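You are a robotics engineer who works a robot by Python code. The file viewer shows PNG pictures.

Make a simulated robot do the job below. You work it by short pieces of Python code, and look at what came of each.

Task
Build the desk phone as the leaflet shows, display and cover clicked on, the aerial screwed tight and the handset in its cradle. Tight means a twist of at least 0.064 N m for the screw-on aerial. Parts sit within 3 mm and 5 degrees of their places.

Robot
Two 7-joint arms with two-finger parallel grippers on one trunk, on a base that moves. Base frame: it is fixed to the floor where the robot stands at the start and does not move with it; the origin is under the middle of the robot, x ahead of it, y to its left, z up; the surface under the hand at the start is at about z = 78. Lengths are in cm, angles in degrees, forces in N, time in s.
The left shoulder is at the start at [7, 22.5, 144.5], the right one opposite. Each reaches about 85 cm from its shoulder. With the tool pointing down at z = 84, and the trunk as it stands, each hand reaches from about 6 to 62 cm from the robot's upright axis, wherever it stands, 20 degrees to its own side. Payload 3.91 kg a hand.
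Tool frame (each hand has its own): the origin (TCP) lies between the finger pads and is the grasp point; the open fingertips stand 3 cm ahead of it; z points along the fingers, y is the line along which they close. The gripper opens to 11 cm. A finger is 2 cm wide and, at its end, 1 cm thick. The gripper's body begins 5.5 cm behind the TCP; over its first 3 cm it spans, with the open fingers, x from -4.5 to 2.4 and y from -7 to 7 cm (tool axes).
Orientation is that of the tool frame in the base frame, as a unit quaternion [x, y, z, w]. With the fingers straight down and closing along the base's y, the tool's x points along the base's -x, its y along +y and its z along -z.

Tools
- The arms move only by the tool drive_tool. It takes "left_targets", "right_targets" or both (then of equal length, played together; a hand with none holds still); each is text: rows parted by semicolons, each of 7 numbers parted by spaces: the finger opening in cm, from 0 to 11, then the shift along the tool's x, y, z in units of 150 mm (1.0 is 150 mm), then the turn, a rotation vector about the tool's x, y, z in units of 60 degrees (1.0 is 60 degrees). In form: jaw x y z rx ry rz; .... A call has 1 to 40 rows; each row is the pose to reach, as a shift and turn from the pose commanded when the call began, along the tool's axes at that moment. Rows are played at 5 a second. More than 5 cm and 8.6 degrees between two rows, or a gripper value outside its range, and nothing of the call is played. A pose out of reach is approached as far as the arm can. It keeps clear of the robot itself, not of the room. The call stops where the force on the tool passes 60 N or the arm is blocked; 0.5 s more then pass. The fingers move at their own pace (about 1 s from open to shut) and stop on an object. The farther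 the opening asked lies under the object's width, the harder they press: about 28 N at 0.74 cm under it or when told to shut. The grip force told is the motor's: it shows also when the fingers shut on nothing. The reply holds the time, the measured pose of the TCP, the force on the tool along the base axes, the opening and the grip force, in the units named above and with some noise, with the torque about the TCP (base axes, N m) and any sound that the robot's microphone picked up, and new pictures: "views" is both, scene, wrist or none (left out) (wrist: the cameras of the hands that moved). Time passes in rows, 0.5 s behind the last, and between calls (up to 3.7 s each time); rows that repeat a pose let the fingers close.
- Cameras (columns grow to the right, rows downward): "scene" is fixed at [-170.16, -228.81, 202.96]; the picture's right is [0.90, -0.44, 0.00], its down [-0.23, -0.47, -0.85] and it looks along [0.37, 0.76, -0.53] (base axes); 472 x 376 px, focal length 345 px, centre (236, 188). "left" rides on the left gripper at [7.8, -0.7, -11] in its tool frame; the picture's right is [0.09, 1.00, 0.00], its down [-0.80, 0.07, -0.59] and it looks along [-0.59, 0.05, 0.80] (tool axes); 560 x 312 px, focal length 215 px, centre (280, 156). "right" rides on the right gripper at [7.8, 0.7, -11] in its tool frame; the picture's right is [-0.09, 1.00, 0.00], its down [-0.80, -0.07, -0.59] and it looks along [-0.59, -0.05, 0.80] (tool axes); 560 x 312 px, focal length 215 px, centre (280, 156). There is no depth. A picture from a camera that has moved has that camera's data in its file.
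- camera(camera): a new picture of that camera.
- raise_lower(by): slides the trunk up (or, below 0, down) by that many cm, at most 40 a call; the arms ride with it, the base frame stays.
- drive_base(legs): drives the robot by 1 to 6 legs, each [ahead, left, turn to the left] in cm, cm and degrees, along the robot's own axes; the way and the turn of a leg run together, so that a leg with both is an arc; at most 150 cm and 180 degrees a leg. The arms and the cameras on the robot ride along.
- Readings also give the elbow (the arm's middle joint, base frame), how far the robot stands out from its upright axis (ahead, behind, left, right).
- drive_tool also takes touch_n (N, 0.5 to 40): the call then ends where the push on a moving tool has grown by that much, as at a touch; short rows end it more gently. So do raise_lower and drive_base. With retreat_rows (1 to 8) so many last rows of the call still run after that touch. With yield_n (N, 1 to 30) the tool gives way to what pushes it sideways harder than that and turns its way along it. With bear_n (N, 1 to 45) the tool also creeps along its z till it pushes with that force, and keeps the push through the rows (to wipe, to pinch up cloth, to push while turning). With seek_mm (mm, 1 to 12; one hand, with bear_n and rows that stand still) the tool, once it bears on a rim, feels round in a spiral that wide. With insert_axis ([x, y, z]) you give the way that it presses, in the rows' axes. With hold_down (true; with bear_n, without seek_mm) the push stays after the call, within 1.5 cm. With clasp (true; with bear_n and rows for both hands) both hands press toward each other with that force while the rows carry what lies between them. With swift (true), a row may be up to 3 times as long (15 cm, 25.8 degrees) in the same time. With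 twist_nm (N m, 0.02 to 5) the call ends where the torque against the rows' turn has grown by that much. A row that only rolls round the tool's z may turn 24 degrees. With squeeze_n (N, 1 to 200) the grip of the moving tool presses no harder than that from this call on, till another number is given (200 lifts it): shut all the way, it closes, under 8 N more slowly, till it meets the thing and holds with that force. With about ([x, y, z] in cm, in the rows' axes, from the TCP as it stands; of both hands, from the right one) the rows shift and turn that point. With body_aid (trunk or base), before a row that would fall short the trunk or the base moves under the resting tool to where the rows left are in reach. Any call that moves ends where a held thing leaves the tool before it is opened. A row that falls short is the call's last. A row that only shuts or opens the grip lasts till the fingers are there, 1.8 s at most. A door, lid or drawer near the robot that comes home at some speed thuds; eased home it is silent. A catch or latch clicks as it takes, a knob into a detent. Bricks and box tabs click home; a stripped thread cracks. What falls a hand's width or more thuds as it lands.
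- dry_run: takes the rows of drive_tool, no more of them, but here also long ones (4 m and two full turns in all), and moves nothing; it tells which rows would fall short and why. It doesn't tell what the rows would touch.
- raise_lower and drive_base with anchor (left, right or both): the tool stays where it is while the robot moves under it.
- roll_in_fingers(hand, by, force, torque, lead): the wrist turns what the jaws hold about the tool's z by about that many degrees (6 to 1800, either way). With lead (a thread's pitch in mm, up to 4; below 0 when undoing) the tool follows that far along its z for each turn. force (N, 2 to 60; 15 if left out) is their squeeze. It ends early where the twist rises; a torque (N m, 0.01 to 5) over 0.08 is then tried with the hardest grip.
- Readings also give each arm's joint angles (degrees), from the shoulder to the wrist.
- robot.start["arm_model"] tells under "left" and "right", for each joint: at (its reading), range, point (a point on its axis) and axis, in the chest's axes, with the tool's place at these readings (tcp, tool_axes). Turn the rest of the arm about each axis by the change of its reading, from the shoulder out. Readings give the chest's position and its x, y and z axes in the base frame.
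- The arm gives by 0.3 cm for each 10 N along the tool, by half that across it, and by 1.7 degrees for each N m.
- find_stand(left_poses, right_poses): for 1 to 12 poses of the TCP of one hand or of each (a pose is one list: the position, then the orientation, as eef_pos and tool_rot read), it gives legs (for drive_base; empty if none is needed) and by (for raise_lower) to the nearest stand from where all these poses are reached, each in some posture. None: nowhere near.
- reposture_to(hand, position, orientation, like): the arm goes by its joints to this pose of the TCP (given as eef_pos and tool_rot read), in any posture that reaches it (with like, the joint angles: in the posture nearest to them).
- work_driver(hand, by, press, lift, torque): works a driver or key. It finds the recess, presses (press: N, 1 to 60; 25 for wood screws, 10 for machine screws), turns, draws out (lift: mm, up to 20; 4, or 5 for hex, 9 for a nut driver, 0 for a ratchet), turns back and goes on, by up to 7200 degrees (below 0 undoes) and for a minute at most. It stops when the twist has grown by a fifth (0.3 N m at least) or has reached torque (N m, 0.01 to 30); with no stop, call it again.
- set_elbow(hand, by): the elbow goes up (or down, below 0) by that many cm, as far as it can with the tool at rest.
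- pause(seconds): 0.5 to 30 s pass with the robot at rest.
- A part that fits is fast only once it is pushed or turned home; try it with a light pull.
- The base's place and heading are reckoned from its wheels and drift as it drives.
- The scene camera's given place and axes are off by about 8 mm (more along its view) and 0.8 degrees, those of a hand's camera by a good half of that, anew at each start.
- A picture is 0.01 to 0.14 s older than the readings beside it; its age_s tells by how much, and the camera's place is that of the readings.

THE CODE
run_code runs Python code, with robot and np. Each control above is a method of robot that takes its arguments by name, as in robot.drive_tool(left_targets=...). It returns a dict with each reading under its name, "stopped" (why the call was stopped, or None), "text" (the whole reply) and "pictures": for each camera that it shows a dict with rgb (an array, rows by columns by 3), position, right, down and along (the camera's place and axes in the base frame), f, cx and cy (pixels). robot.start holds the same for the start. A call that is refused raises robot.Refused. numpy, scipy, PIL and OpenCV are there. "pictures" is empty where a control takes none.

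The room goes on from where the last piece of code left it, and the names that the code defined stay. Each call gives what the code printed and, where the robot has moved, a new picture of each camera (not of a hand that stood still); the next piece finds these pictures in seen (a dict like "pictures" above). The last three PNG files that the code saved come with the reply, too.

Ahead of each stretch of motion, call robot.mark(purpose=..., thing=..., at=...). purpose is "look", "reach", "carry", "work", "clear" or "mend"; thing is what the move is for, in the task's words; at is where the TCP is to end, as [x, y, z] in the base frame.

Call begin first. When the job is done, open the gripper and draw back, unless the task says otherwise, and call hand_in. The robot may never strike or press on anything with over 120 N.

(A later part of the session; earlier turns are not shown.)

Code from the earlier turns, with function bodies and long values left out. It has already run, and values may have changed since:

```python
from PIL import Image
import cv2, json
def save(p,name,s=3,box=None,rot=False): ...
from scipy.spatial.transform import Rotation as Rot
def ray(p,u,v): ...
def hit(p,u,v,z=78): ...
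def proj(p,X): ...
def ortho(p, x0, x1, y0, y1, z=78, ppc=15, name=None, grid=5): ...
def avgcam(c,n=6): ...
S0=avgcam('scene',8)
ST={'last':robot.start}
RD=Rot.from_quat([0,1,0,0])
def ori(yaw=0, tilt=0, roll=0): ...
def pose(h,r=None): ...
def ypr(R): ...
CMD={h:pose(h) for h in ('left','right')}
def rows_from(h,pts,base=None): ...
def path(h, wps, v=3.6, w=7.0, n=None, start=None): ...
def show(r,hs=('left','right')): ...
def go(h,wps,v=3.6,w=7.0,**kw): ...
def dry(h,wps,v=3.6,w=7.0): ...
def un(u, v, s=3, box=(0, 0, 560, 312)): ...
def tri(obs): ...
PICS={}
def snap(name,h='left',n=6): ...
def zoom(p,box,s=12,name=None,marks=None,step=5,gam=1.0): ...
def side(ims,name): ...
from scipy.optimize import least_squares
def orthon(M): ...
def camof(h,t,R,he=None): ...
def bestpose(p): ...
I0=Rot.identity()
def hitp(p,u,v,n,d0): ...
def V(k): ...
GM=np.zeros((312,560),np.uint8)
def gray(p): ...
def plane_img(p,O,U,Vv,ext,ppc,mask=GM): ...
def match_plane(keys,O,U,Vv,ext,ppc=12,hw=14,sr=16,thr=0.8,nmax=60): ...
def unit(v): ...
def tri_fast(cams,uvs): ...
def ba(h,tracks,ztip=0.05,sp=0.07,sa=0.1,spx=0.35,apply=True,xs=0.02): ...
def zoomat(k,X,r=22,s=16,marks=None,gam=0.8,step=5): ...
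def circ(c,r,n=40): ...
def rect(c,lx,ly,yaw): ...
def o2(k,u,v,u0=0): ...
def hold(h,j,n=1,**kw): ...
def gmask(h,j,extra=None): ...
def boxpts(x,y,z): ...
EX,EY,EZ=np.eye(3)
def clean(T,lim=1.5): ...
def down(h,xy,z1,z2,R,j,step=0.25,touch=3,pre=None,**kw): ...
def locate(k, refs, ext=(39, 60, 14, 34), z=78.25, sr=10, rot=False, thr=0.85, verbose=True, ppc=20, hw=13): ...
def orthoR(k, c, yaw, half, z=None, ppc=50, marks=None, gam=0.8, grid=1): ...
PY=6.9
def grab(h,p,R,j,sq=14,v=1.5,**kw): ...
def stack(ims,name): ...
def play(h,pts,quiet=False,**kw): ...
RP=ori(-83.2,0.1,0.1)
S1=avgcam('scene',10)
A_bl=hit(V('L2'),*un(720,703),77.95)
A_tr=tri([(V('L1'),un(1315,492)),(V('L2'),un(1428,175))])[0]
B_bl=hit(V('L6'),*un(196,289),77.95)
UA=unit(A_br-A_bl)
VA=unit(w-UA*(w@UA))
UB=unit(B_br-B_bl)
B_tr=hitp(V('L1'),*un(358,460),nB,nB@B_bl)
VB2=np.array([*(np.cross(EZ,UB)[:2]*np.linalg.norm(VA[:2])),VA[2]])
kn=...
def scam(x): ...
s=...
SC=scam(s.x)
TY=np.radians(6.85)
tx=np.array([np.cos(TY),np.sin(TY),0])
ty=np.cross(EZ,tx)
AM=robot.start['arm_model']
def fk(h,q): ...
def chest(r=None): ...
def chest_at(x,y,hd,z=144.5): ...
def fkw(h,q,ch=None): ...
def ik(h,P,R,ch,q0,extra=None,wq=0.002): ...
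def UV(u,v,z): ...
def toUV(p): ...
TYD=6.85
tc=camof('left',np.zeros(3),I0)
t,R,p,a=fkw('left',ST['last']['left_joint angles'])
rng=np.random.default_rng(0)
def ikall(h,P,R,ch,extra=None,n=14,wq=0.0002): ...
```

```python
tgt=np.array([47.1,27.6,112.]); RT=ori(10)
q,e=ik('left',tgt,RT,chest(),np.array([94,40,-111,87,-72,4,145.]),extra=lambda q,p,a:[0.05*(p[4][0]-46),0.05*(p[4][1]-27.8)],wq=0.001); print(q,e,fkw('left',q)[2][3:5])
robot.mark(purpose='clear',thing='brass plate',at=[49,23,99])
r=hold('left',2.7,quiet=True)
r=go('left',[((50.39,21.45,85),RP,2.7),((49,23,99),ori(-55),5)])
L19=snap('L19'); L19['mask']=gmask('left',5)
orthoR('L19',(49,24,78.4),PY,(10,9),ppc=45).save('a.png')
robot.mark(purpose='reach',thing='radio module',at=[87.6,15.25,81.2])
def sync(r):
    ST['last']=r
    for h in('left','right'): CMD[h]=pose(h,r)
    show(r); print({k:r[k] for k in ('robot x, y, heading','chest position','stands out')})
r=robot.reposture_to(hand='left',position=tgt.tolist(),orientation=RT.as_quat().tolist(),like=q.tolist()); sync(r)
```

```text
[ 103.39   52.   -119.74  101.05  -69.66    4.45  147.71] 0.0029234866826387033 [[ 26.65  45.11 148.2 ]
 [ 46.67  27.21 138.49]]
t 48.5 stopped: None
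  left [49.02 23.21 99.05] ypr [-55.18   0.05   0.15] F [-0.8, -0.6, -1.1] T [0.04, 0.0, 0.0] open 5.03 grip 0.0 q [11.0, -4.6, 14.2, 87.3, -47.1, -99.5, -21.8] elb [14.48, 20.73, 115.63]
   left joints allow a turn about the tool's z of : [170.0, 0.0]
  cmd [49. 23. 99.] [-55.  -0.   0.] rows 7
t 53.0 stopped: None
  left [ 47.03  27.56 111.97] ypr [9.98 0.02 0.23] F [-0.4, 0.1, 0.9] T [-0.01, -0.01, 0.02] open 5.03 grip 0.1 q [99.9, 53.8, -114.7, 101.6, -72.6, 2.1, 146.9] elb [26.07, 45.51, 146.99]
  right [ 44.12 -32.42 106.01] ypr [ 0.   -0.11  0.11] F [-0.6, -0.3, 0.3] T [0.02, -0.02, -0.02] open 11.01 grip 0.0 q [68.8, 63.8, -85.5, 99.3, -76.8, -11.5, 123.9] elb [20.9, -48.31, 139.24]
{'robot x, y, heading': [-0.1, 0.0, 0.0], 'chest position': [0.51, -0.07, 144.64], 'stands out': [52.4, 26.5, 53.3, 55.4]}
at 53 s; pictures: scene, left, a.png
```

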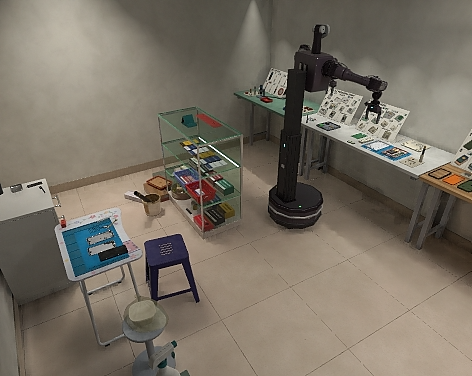

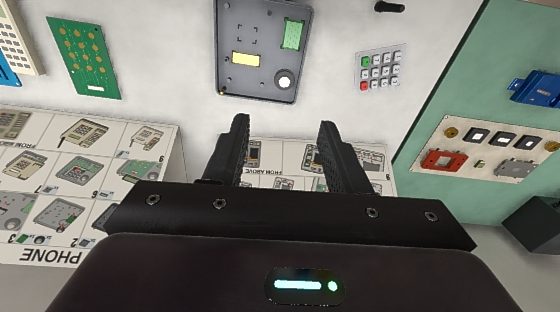

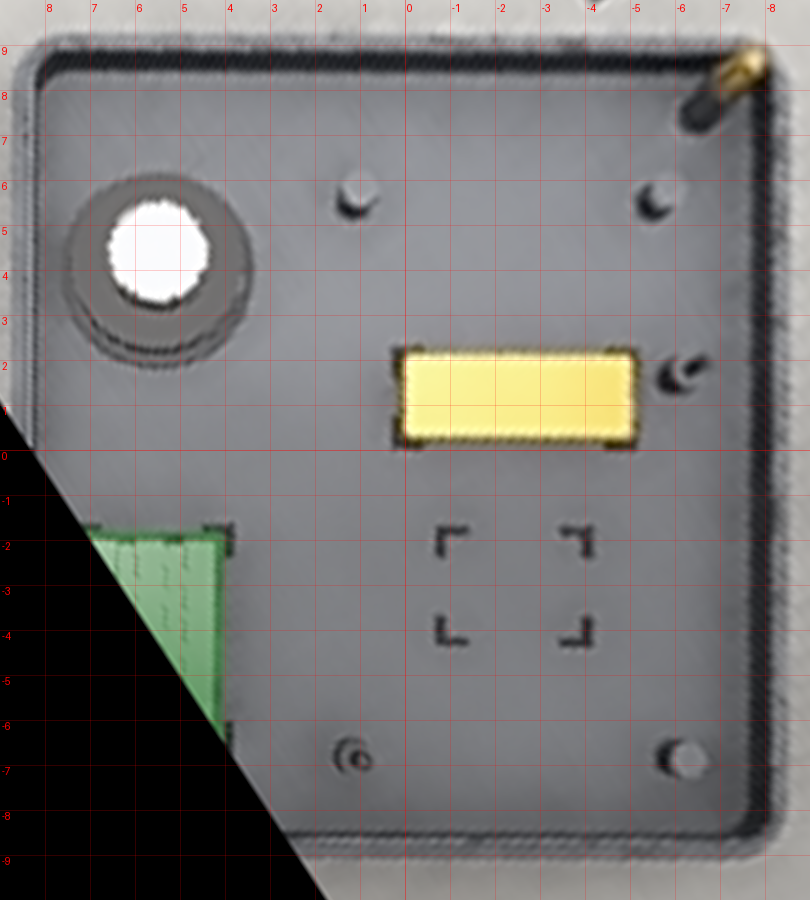

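```python
L20=snap('L20'); L20['mask']=gmask('left',5)
r=robot.drive_base(legs=[[37.5,-12.6,0]]); sync(r)
L21=snap('L21'); L21['mask']=gmask('left',5)
R1=snap('R1','right')
save(L21,'a.png',3,rot=True); save(R1,'b.png',3,rot=True)
```

```text
t 56.2 stopped: None
  left [ 82.83  15.86 112.08] ypr [10.21  0.13  0.22] F [0.6, 0.2, 0.3] T [-0.02, 0.0, -0.03] open 5.03 grip 0.0 q [99.9, 53.9, -114.6, 101.8, -72.6, 2.0, 146.9] elb [61.93, 34.08, 147.06]
  right [ 80.54 -44.2  106.1 ] ypr [ 0.23 -0.11 -0.11] F [1.1, 0.3, 0.6] T [-0.03, 0.02, 0.01] open 11.01 grip 0.1 q [68.7, 63.9, -85.5, 99.5, -76.8, -11.6, 124.0] elb [57.45, -60.66, 139.51]
{'robot x, y, heading': [36.4, -11.99, 0.7], 'chest position': [36.71, -12.19, 144.67], 'stands out': [52.1, 26.5, 53.4, 55.3]}
at 56 s; pictures: scene, right, left, a.png, b.png
```

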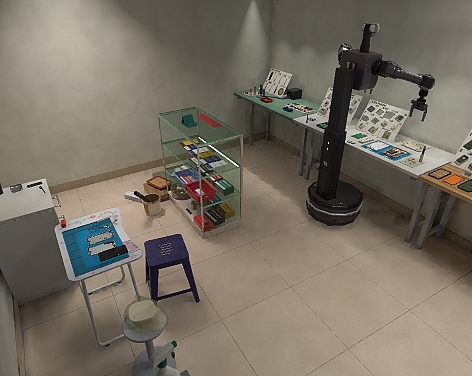

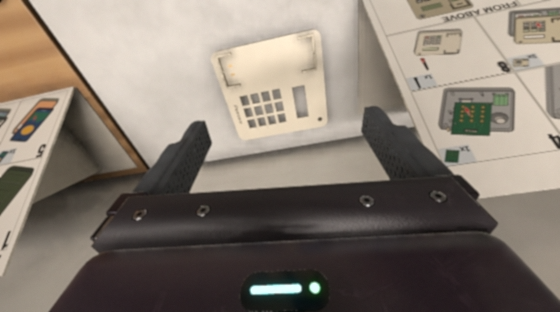

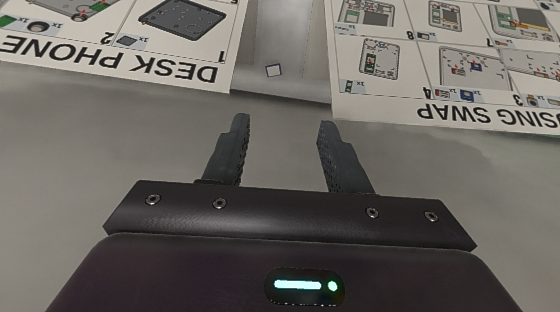

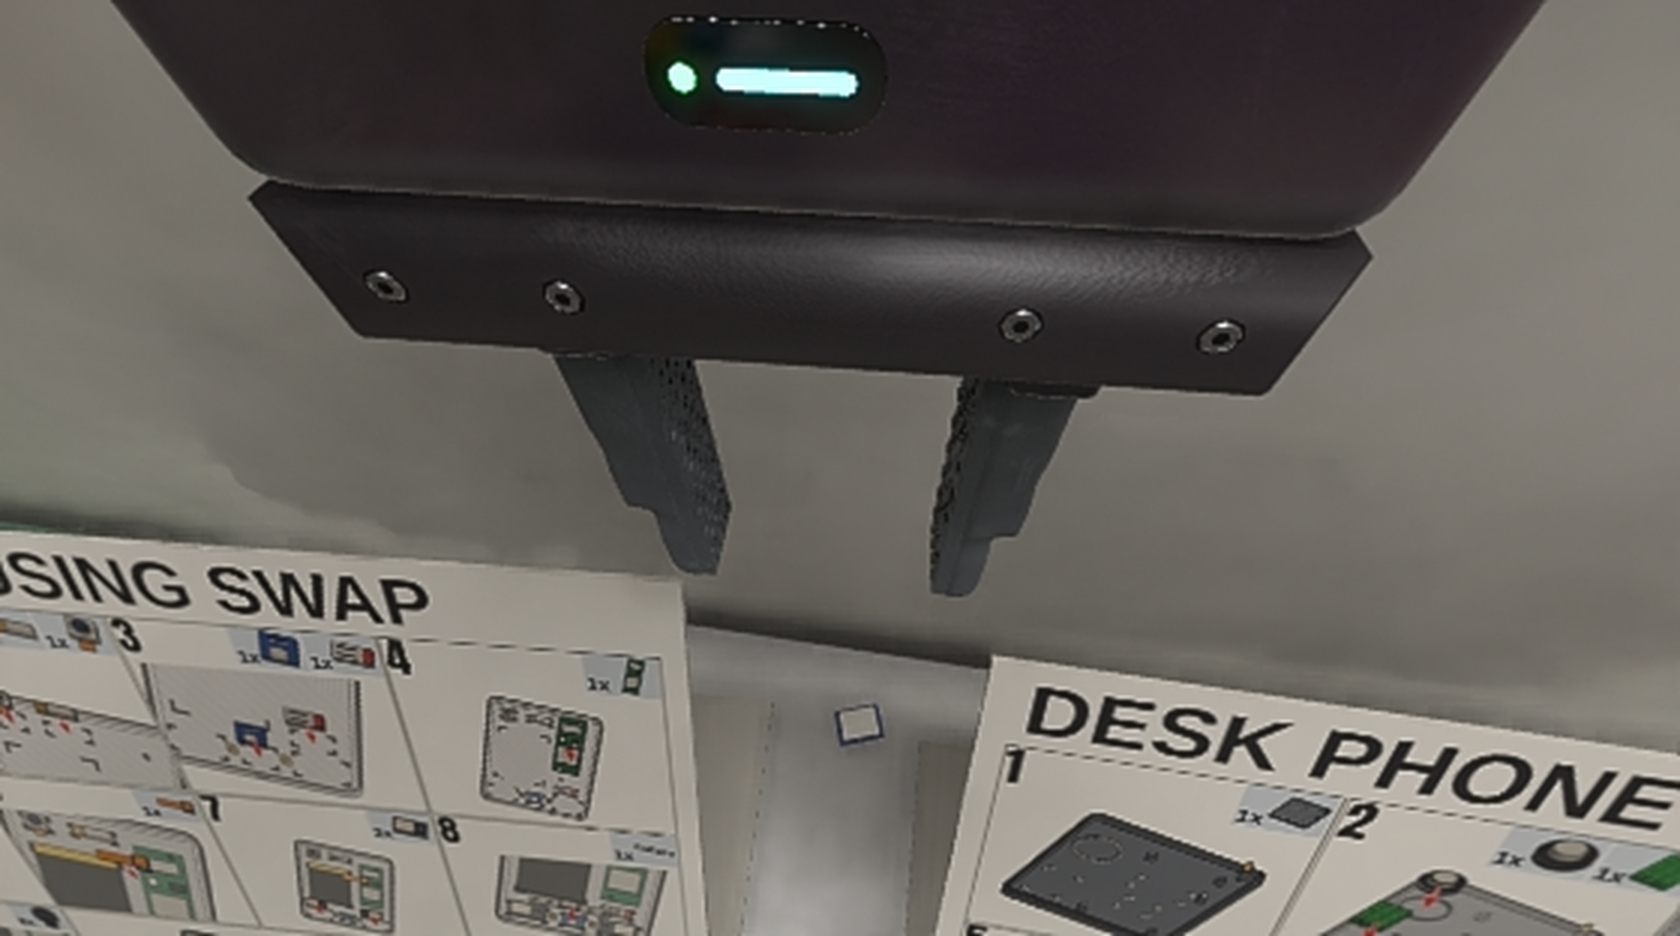

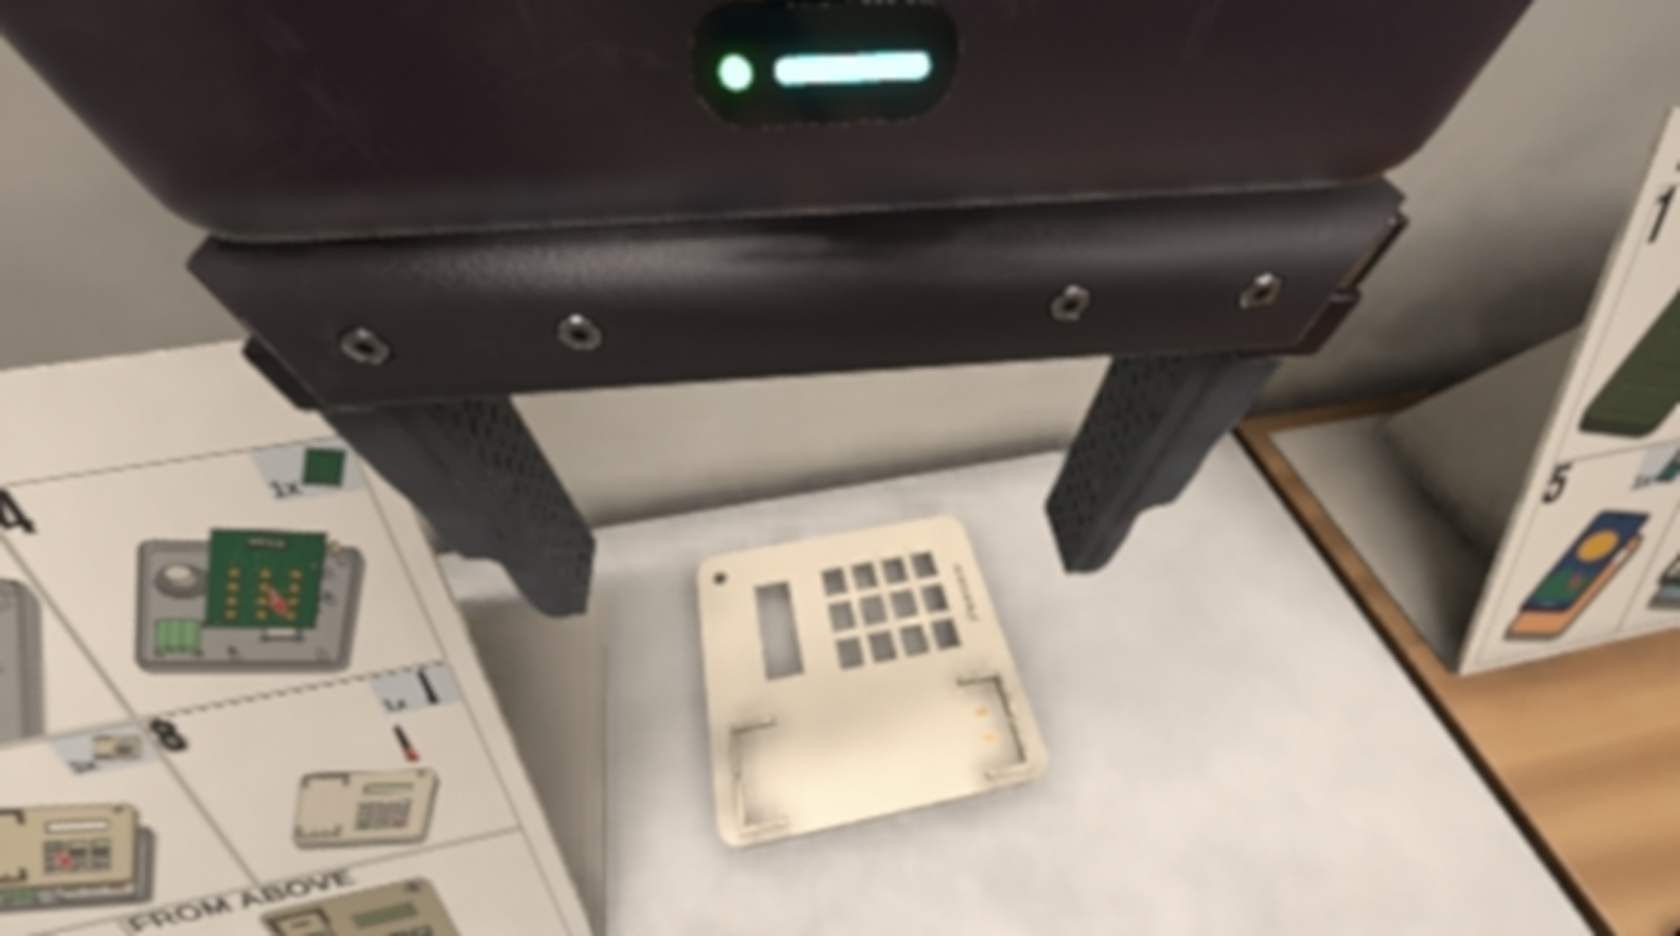

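```python
locate('L20',['L6','L4','L3','L0','L2'],ext=(38,68,-25,56),ppc=12)
VB=VB2
Ta=match_plane(['L21','L1','L2','L20'],A_bl,UA,VA,(-2,30,8,33),sr=24)+match_plane(['L21','L1','L2','L20'],B_bl,UB,VB,(10,45,5,33),sr=24)
def pnp(k,T,sxy=2,syaw=2):
    Xs=[];us=[]
    for t in T:
        o=[(V(a),uv) for a,uv in t if a!=k]; m=[uv for a,uv in t if a==k]
        if len(o)>=2 and m:
            X,e=tri(o)
            if np.abs(e).max()<0.4: Xs.append(X);us.append(m[0])
    Xs=np.array(Xs);us=np.array(us); p=PICS[k]; t0,R0=p.get('fit') or bestpose(p)
    def res(x):
        e=(proj(camof(p['hand'],t0+x[:3],Rot.from_rotvec(x[3:],degrees=True)*R0),Xs)-us)/0.5
        n=np.linalg.norm(e,axis=1,keepdims=True)+1e-9
        return np.r_[(e*np.sqrt(np.log1p(n**2))/n).ravel(),x[:3]/[sxy,sxy,0.15],x[3:]/[0.1,0.1,syaw]]
    x=least_squares(res,np.zeros(6)).x
    p['fit']=(t0+x[:3],Rot.from_rotvec(x[3:],degrees=True)*R0)
    print(k,len(Xs),np.median(np.linalg.norm(proj(V(k),Xs)-us,axis=1)),x,p['fit'][0],ypr(p['fit'][1]))
pnp('L21',Ta)
Btr,e=tri([(V('L21'),un(684,581)),(V('L1'),un(358,459))]); print('B top',Btr,toUV(Btr),e)
nA=np.cross(UA,VA); Atl=hitp(V('L21'),*un(994,656),nA,nA@A_bl); print('A top',Atl,toUV(Atl))
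M,e=tri([(V('L21'),un(859.5,722)),(V('L2'),un(688,504))]); print('module top',M,toUV(M),e)
print('back',toUV(hit(V('L21'),*un(700,626),77.95)),toUV(hit(V('L21'),*un(980,666),77.95)))
from scipy.ndimage import gaussian_filter
ims=[]
for k in ('L21','L1','L20','L2'):
    im,ok,W=plane_img(V(k),UV(95.3,0,0),-ty,-EZ,(-40,40,-125,-78),8,PICS[k].get('mask',GM))
    g=im.mean(2); g=g-gaussian_filter(g,12); ims.append(Image.fromarray(np.clip(128+g*22,0,255).astype(np.uint8)).convert('RGB'))
side(ims[:2],'a.png')
orthoR('L21',(87.6,15.25,78.2),25,4,ppc=70).save('b.png')
```

```text
L20 n 23 med 0.44 corr [ 0.01  0.01 -0.   -0.01 -0.05  0.02] fit [ 46.99  27.6  111.99] [9.98 0.05 0.22] fit-cmd [-0.04  0.04  0.02]
L21 4 0.15080526038816078 [ 1.   -0.03 -0.03  0.01 -0.   -0.45] [ 83.82  15.78 112.07] [9.75 0.1  0.18]
B top [ 84.04  20.85 104.2 ] [ 85.92  10.67 104.2 ] [array([ 1.2, -0.3]), array([-1., -0.])]
A top [ 84.41  10.8  103.74] [ 85.09   0.66 103.74]
module top [88.23 15.54 78.11] [89.46  4.91 78.11] [array([ 0.2, -0. ]), array([-0.2,  0. ])]
back [94.57 17.34 77.95] [94.51 -3.08 77.95]
at 56 s; pictures: a.png, b.png
```

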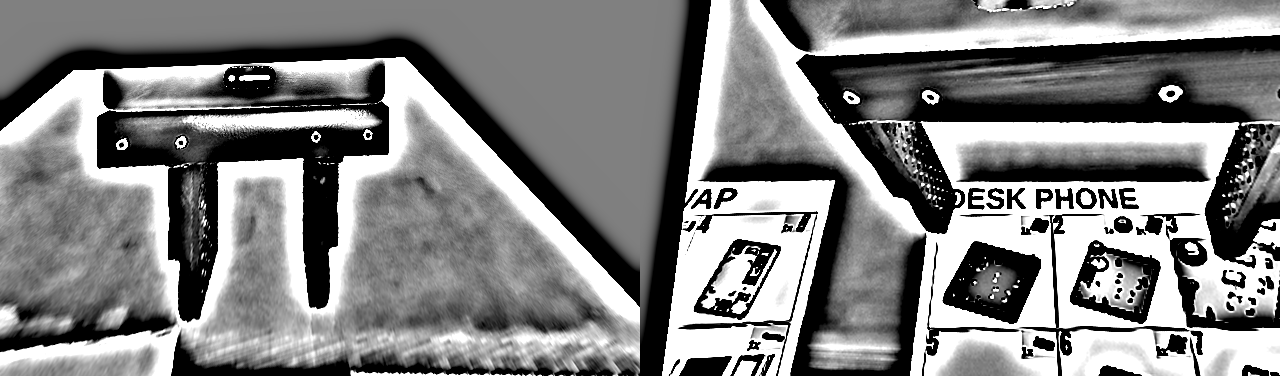

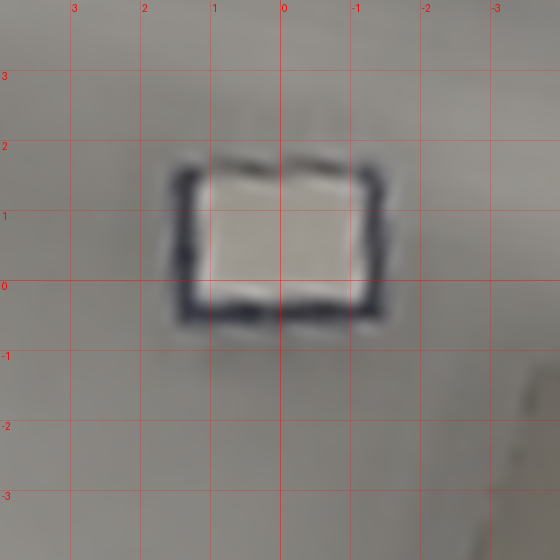

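```python
OD={'R':I0,'t':np.zeros(3)}
def rawpose(h,r=None):
    r=r or ST['last']; return np.array(r[h+'_eef_pos'],float),Rot.from_quat(r[h+'_tool_rot'])
def pose(h,r=None):
    p,R=rawpose(h,r); return OD['R'].apply(p)+OD['t'],OD['R']*R
def chest(r=None):
    r=r or ST['last']; return OD['R'].apply(r['chest position'])+OD['t'],OD['R'].as_matrix()@orthon(np.array(r['chest axes']).T)
def toodo(p,R): return OD['R'].inv().apply(np.array(p)-OD['t']),OD['R'].inv()*R
def snap(name,h='left',n=6,held=None):
    p=avgcam(h,n); p['position']=OD['R'].apply(p['position'])+OD['t']
    for k in('right','down','along'): p[k]=OD['R'].apply(p[k])
    p['tcp']=pose(h); p['cmd']=CMD[h]; p['hand']=h; p['open']=ST['last'][h+'_opening']; p['mask']=gmask(h,p['open'],held); PICS[name]=p; return p
def rereg(k,also=()):
    # take the fit of picture k as truth: update the odometry correction
    t0,R0=bestpose(PICS[k]); t1,R1_=PICS[k]['fit']
    dR=Rot.from_euler('z',(R1_*R0.inv()).as_rotvec()[2]); dt=t1-dR.apply(t0); dt[2]=0
    OD['R'],OD['t']=dR*OD['R'],dR.apply(OD['t'])+dt
    for h in CMD: CMD[h]=(dR.apply(CMD[h][0])+dt,dR*CMD[h][1])
    for kk in (k,)+tuple(also):
        p=PICS[kk]; p['position']=dR.apply(p['position'])+dt
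        for a in('right','down','along'): p[a]=dR.apply(p[a])
        for a in('tcp','cmd'): p[a]=(dR.apply(p[a][0])+dt,dR*p[a][1])
    print('OD',OD['t'],OD['R'].as_rotvec(degrees=True))
rereg('L21',['R1'])
def armuv(h='left'):
    t,R,p,a=fkw(h,ST['last'][h+'_joint angles']); print('  uv tcp',toUV(pose(h)[0]),'elbow,j5,j6',toUV(p[3:6]+pose(h)[0]-t).round(1).tolist())
RS=ori(TYD+1)
r=go('left',[(UV(88.7,5.2,111),RS,4.4),(UV(89.0,5.2,105),RS,4.2)],v=2.0); armuv()
L22=snap('L22')
def wallsweep(k1,k2,us,exts):
    for ext in exts:
        sc=[]
        for u in us:
            gs=[];m=1
            for k in (k1,k2):
                im,ok,W=plane_img(V(k),UV(u,0,0),-ty,-EZ,ext,8,cv2.dilate(PICS[k]['mask'],np.ones((13,13),np.uint8)))
                g=im.mean(2); ok=ok.astype(float); gs.append(g); m=m*ok
            hs=[(gaussian_filter(g*m,1.2)/(gaussian_filter(m,1.2)+1e-6)-gaussian_filter(g*m,7)/(gaussian_filter(m,7)+1e-6)) for g in gs]
            mm=gaussian_filter(m,6,mode='constant')>0.9
            sc.append(np.corrcoef(np.clip(hs[0][mm],-3,3),np.clip(hs[1][mm],-3,3))[0,1] if mm.sum()>50 else 0)
        print(ext,'best u',us[int(np.argmax(sc))],np.round(sc,2))
wallsweep('L21','L22',np.arange(93,100,0.5),[(-35,-10,-115,-96),(-9,-1,-110,-90),(2,30,-115,-96)])
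save(L22,'a.png',3,rot=True)
```

```text
OD [0.88 0.62 0.  ] [ 0.    0.   -0.45]
t 58.7 stopped: None
  left [ 88.14  15.7  104.89] ypr [ 7.93 -0.12 -0.11] F [-0.3, 0.0, -0.1] T [-0.05, -0.03, -0.04] open 4.32 grip 0.0 q [90.8, 45.2, -116.9, 86.4, -63.5, 2.0, 139.6] elb [65.26, 30.44, 144.15]
   left joints allow a turn about the tool's z of : [320.0, -40.0]
  cmd [ 87.74  15.78 105.  ] [ 7.85 -0.    0.  ] rows 7
  uv tcp [ 89.38   5.07 104.89] elbow,j5,j6 [[70.3, 22.4, 143.9], [89.1, 4.9, 131.4], [89.3, 5.1, 123.9]]
(-35, -10, -115, -96) best u 95.5 [0.14 0.1  0.15 0.27 0.32 0.36 0.32 0.18 0.04 0.06 0.04 0.   0.   0.  ]
(-9, -1, -110, -90) best u 95.5 [0.39 0.43 0.45 0.48 0.48 0.49 0.45 0.43 0.43 0.31 0.18 0.18 0.1  0.01]
(2, 30, -115, -96) best u 95.0 [0.31 0.4  0.49 0.57 0.61 0.61 0.58 0.52 0.47 0.39 0.31 0.23 0.14 0.12]
at 59 s; pictures: scene, left, a.png
```

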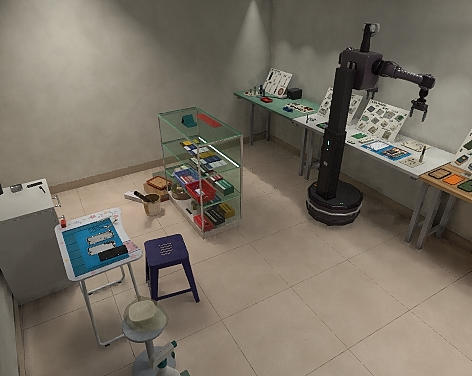

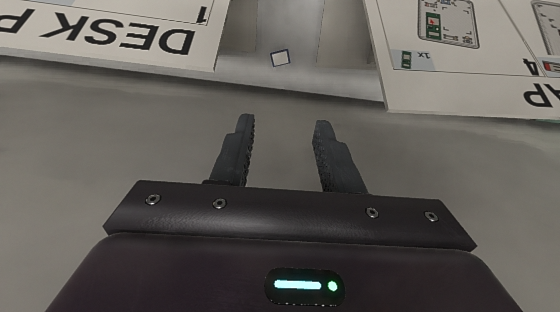

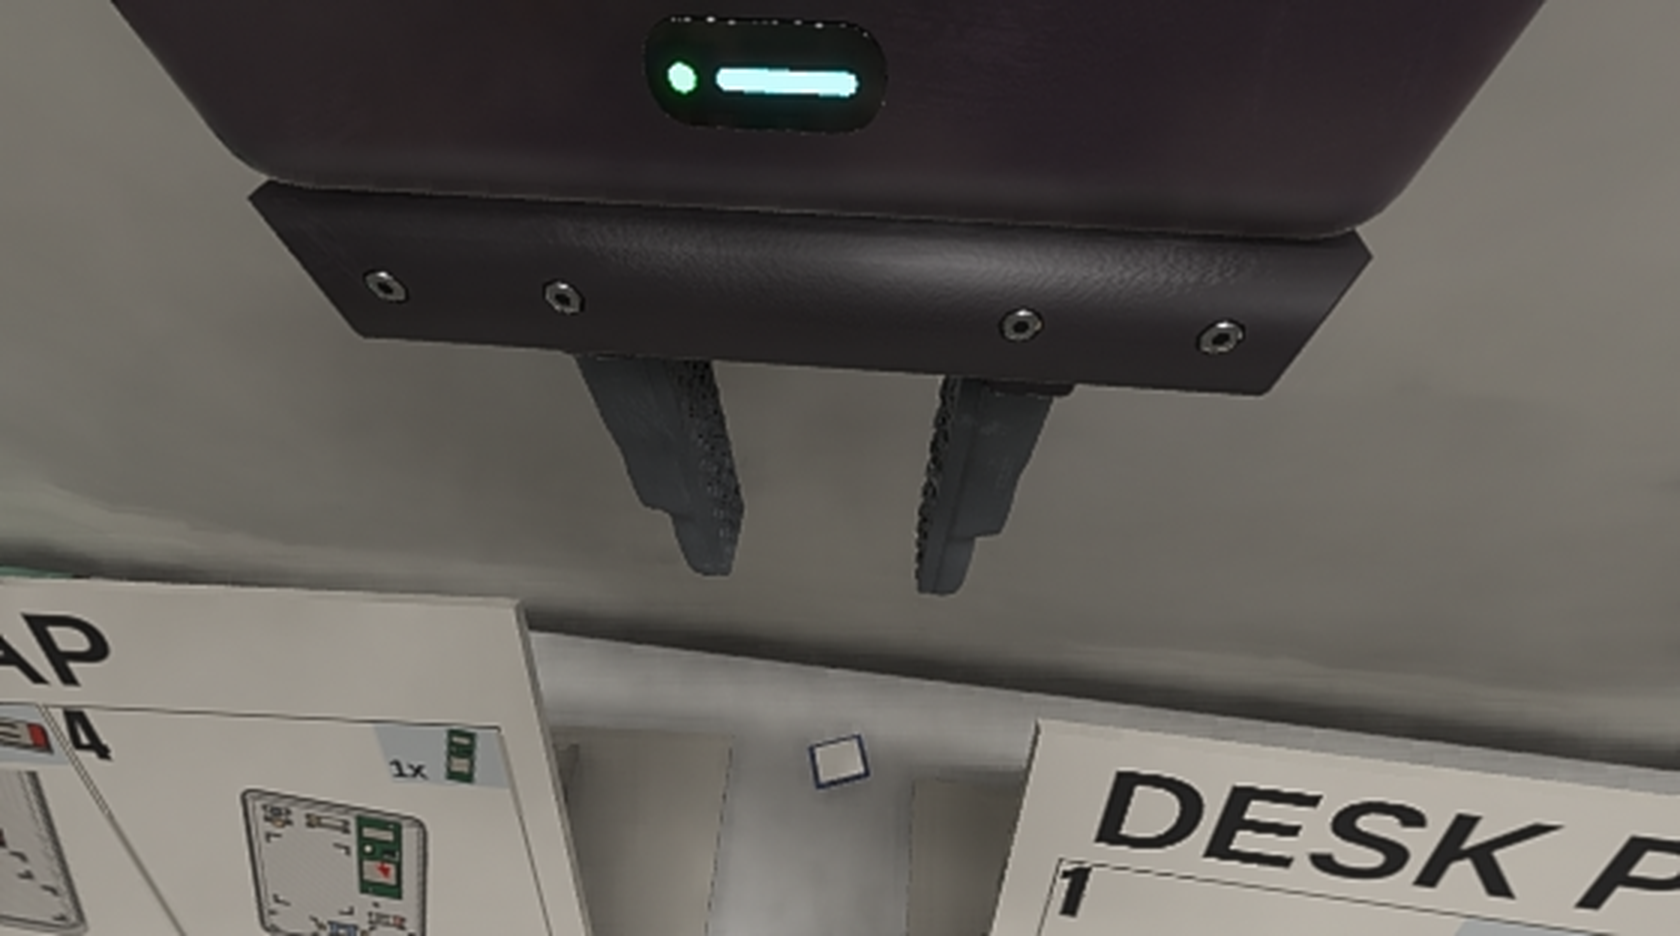

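```python
print(toUV(bestpose(L22)[0]))
for nm,a,b in [('B',(684,581),(515,603)),('A',(994,656),(1039,721)),('M',(859.5,722),(839,760))]:
    X,e=tri([(V('L21'),un(*a)),(V('L22'),un(*b))]); print(nm,toUV(X),e)
print('B back',toUV(hit(V('L22'),*un(524,601),103.9)),'A back',toUV(hit(V('L22'),*un(1035,719),103.9)))
print('M',toUV(hit(V('L22'),*un(839,760),78.3)),toUV(hit(V('L21'),*un(859.5,722),78.3)),'back',toUV(hit(V('L22'),*un(800,664),77.95)))
side([orthoR(k,(88.1,15.5,78.2),25,3,ppc=100,marks=[rect((88.1,15.5,78.2),2.15,3,25)]) for k in('L21','L22')],'a.png')
S2=avgcam('scene',8)
zoom(S2,(395,65,445,120),18,gam=0.5).save('b.png')
```

```text
[ 89.23   5.05 104.92]
B [ 85.9   10.48 104.52] [array([0. , 0.7]), array([-0.1, -1.1])]
A [ 85.18   0.61 103.55] [array([-0.1,  0.1]), array([ 0.2, -0.1])]
M [89.31  4.85 78.71] [array([0., 0.]), array([-0., -0.])]
B back [ 86.27  10.72 103.9 ] A back [ 85.11   0.77 103.9 ]
M [89.39  4.86 78.3 ] [89.42  4.86 78.3 ] back [94.49  7.79 77.95]
at 59 s; pictures: a.png, b.png
```

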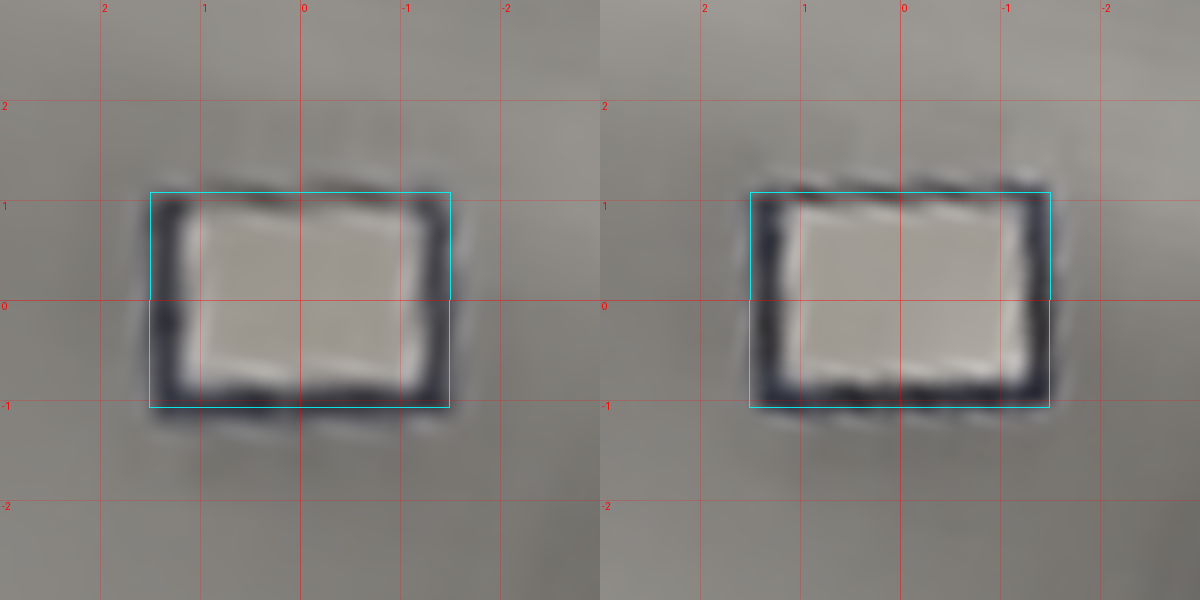

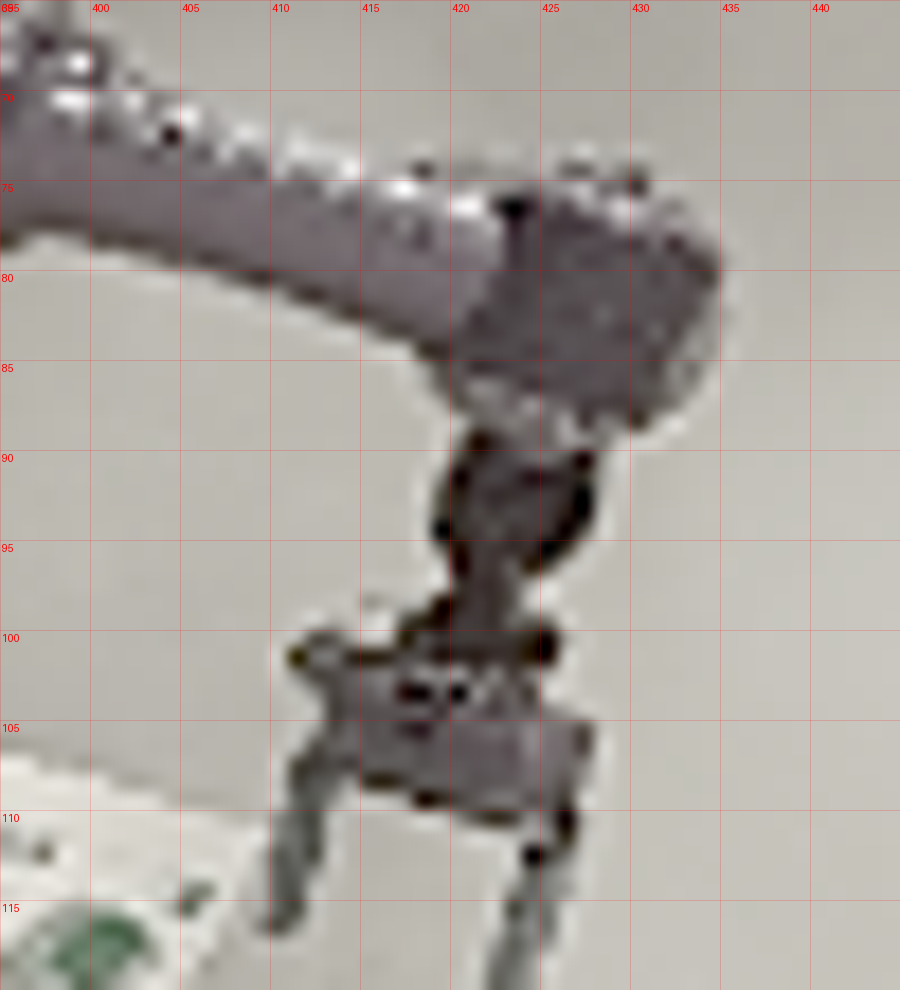

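```python
CMD['left']=(bestpose(L22)[0]+[0.05,0,0],RS)
r=go('left',[(UV(89.5,4.5,101),RS,4.2),(UV(89.5,4.5,95),RS,4.2)],v=2.0,touch_n=4); armuv()
if not r['stopped']:
    r=robot.raise_lower(by=-9,touch_n=4); sync(r); armuv()
    L23=snap('L23'); R2=snap('R2','right')
    print(toUV(bestpose(L23)[0]))
    save(L23,'a.png',3,rot=True)
    side([orthoR(k,(88.1,15.5,78.2),25,3,ppc=100,marks=[rect((88.1,15.5,78.2),2.15,3,25)]) for k in('L23','L22')],'b.png')
    wallsweep('L22','L23',np.arange(93,100,0.5),[(-25,-2,-100,-82),(-20,20,-100,-82),(-2,25,-100,-82)])
```

```text
t 63.1 stopped: None
  left [88.37 15.07 94.88] ypr [ 7.93 -0.12 -0.11] F [-0.2, 0.1, -0.3] T [-0.05, -0.02, 0.0] open 4.32 grip 0.1 q [78.5, 36.9, -119.3, 72.4, -52.6, 1.3, 136.4] elb [67.09, 27.25, 138.95]
   left joints allow a turn about the tool's z of : [320.0, -50.0]
  cmd [88.32 15.14 95.  ] [ 7.85 -0.    0.  ] rows 7
  uv tcp [89.53  4.43 94.88] elbow,j5,j6 [[71.7, 18.8, 138.6], [89.4, 4.3, 121.4], [89.5, 4.4, 113.9]]
t 69.3 stopped: None
  left [88.33 15.02 85.81] ypr [ 7.93 -0.12 -0.11] F [0.2, -0.3, -0.1] T [-0.01, -0.01, -0.04] open 4.32 grip 0.1 q [78.8, 36.9, -119.8, 72.5, -52.3, 1.5, 136.7] elb [67.41, 26.89, 129.9]
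  right [ 81.18 -44.16  97.06] ypr [ 0.01 -0.11  0.  ] F [-0.4, -0.5, 0.2] T [0.01, 0.0, 0.04] open 11.01 grip 0.0 q [68.5, 63.8, -85.5, 99.3, -76.7, -11.7, 123.8] elb [57.51, -60.52, 130.5]
{'robot x, y, heading': [36.42, -11.99, 0.7], 'chest position': [36.82, -12.26, 135.83], 'stands out': [56.4, 26.5, 46.9, 55.4]}
  uv tcp [89.5   4.38 85.81] elbow,j5,j6 [[71.7, 18.6, 129.6], [89.3, 4.3, 112.3], [89.4, 4.4, 104.8]]
[89.38  4.39 85.89]
(-25, -2, -100, -82) best u 96.0 [-0.12 -0.02 -0.17 -0.18 -0.15  0.21  0.39 -0.69  0.    0.    0.    0.
  0.    0.  ]
(-20, 20, -100, -82) best u 95.0 [-0.71 -0.24 -0.22  0.12  0.39  0.38  0.17  0.06 -0.14 -0.12  0.27  0.3
  0.22 -0.01]
(-2, 25, -100, -82) best u 95.0 [-0.71 -0.24 -0.22  0.12  0.39  0.38  0.17  0.06 -0.14 -0.12  0.27  0.3
  0.22 -0.01]
at 69 s; pictures: scene, right, left, a.png, b.png
```

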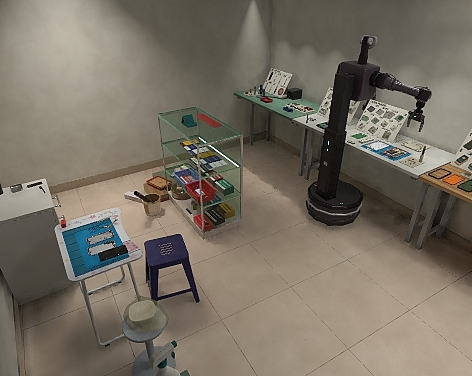

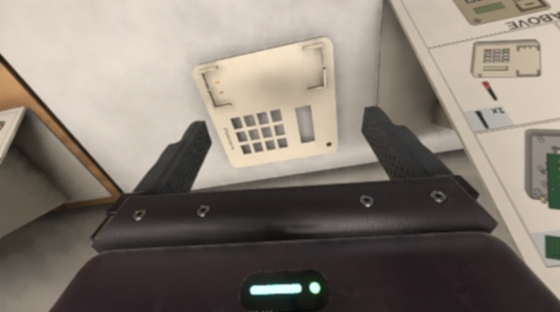

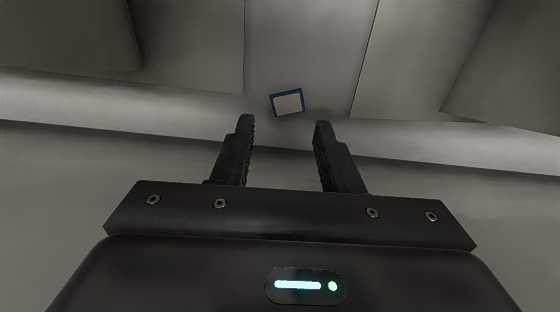

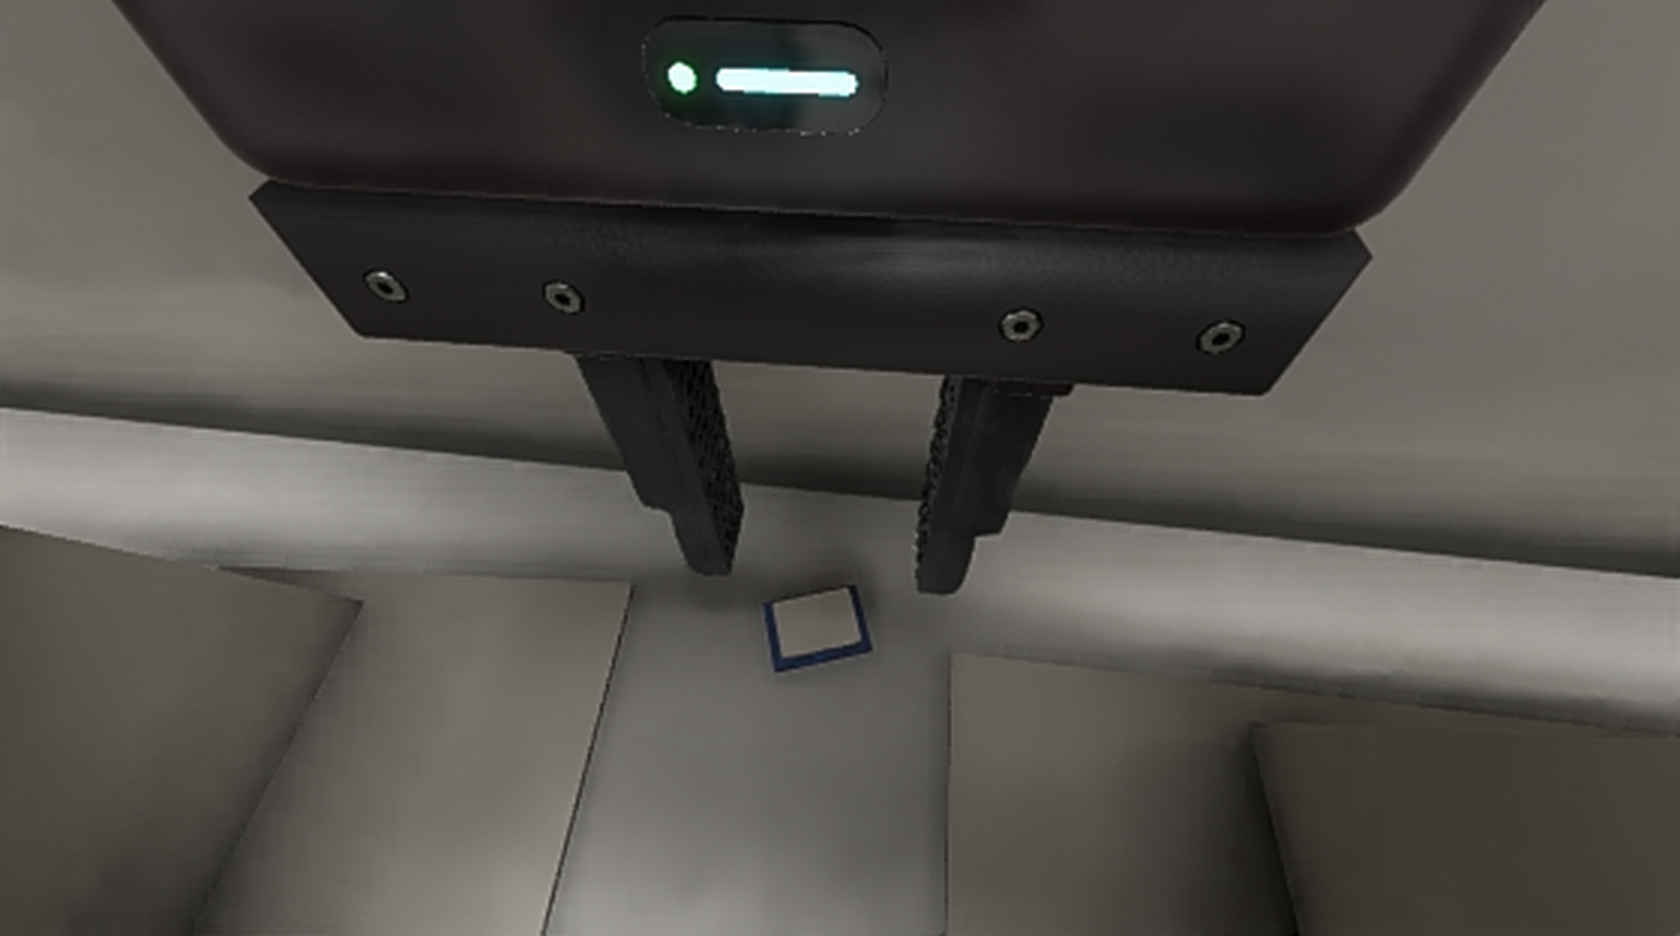

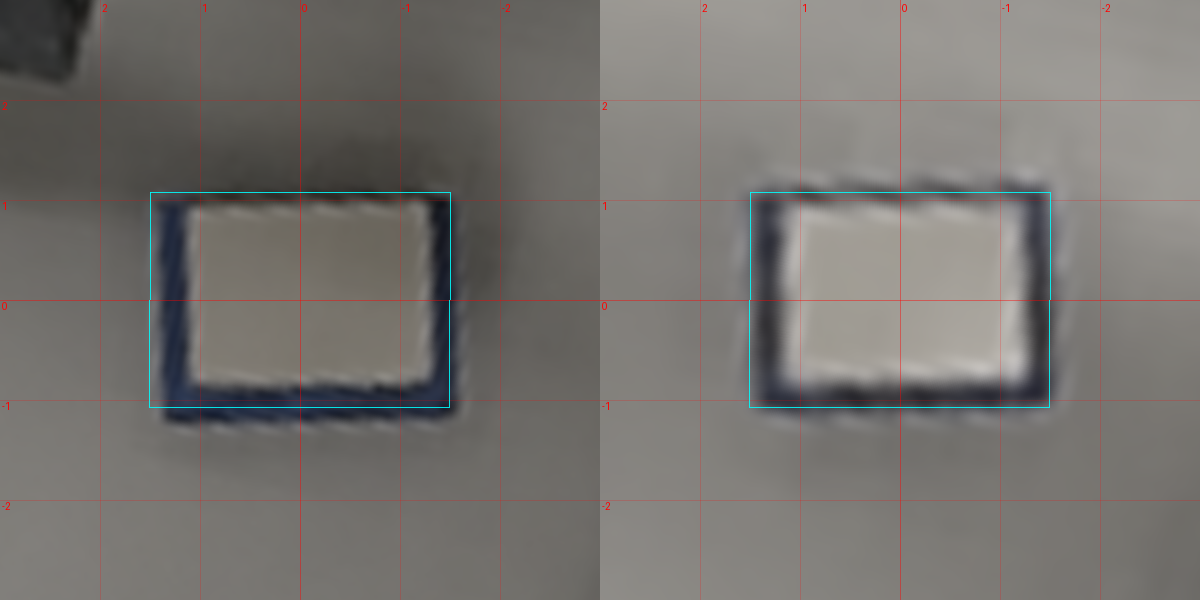

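```python
CMD['left']=(bestpose(L23)[0],RS)
RM=ori(19,1,-1.2); up=-RM.apply(EZ)
tip=UV(89.1,5.2,78); P=tip+3*up; print(P)
r=down('left',P[:2],81.6,80.4,RM,5.0,step=0.2,touch=2.5,pre=[((P[0]+0.15,P[1]-0.1,84.6),ori(11,0.3,-0.6),5.0),((P[0]+0.05,P[1],83.3),ori(15,0.6,-1.2),5.0),((P[0],P[1],82.2),ori(18.5,1,-1.2),5.0)]); armuv()
L24=snap('L24'); t,R=bestpose(L24); print(t)
orthoR('L24',t+3*R.apply(EZ)+[0,0,0.3],19,4,ppc=100,gam=0.5).save('a.png')
```

```text
[87.77 15.83 81.  ]
t 72.7 stopped: stopped in row 9 (left hand): the force on the tool changed by as much as was asked; the commanded pose now lies on the row's line, as far along as the tool got
  left [87.92 15.97 81.07] ypr [19.02  1.09 -1.12] F [-0.3, -0.3, 0.5] T [0.05, 0.02, 0.01] open 5.05 grip 0.1 q [70.6, 35.5, -116.8, 65.4, -47.4, -0.1, 142.9] elb [66.33, 26.65, 126.17]
   left joints allow a turn about the tool's z of : [330.0, -210.0]
   stopped in row 9 (left hand) : the force on the tool changed by as much as was asked; the commanded pose now lies on the row's line, as far along as the tool got
  cmd [87.77 15.83 81.07] [19.   1.  -1.2] rows 10
  uv tcp [89.2   5.37 81.07] elbow,j5,j6 [[71.0, 18.3, 126.3], [88.6, 5.8, 107.6], [88.8, 5.7, 100.1]]
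[87.82 15.88 81.16]
at 73 s; pictures: scene, left, a.png
```

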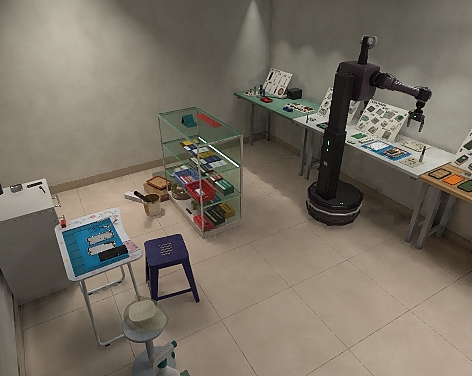

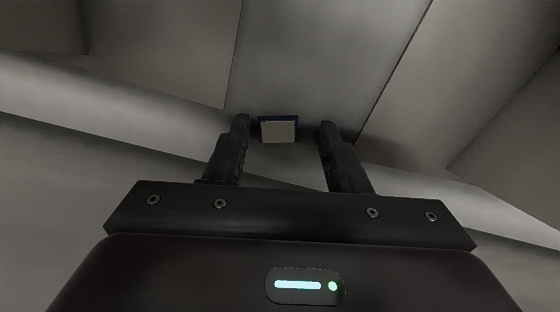

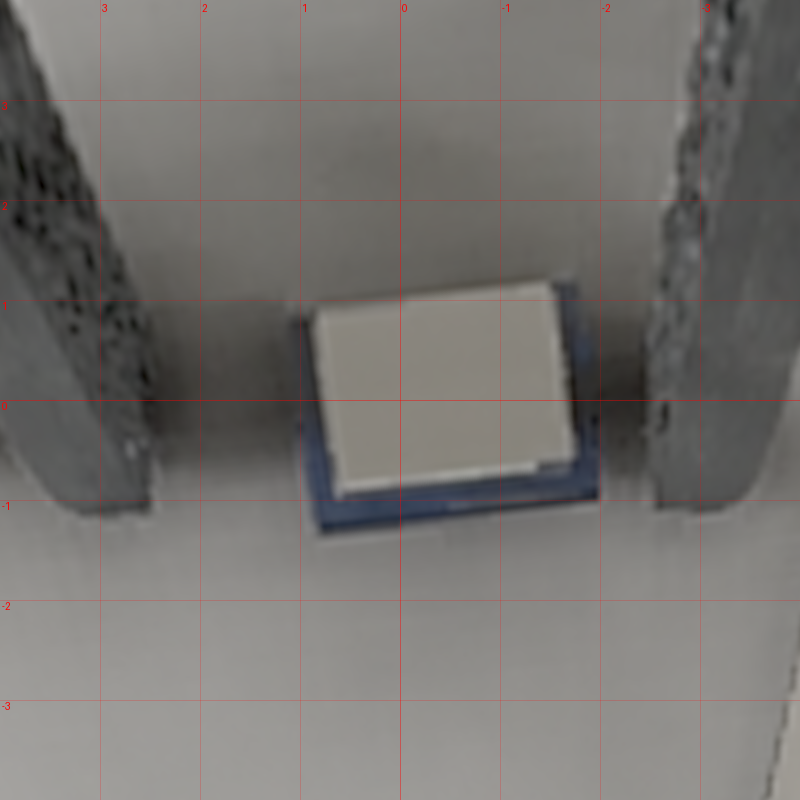

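```python
RM=ori(19,1,-0.8); p=CMD['left'][0]+[0,-0.03,0.06]
r=play('left',[(p,RM,5.0),(p,RM,0)],squeeze_n=14)
L25=snap('L25'); t,R=bestpose(L25); print(t)
def inhand(k,z,half=3,ppc=110,marks=None,gam=0.6):
    p=PICS[k]; q=camof(p['hand'],np.zeros(3),RD); q['rgb']=p['rgb']
    return orthoR(q,(0,0,-z),0,half,ppc=ppc,marks=marks,gam=gam)
inhand('L25',2.8).save('a.png')
```

```text
t 75.2 stopped: None
  left [88.   15.88 81.1 ] ypr [19.14  0.77 -0.95] F [0.4, -0.2, -1.1] T [-0.02, 0.0, 0.0] open 2.92 grip 14.1 q [70.7, 35.4, -116.6, 65.2, -48.0, 0.1, 142.8] elb [66.53, 26.58, 126.47]
   left joints allow a turn about the tool's z of : [330.0, -210.0]
  cmd [87.77 15.8  81.13] [19.   1.  -0.8] rows 2
[87.89 15.9  81.19]
at 75 s; pictures: scene, left, a.png
```

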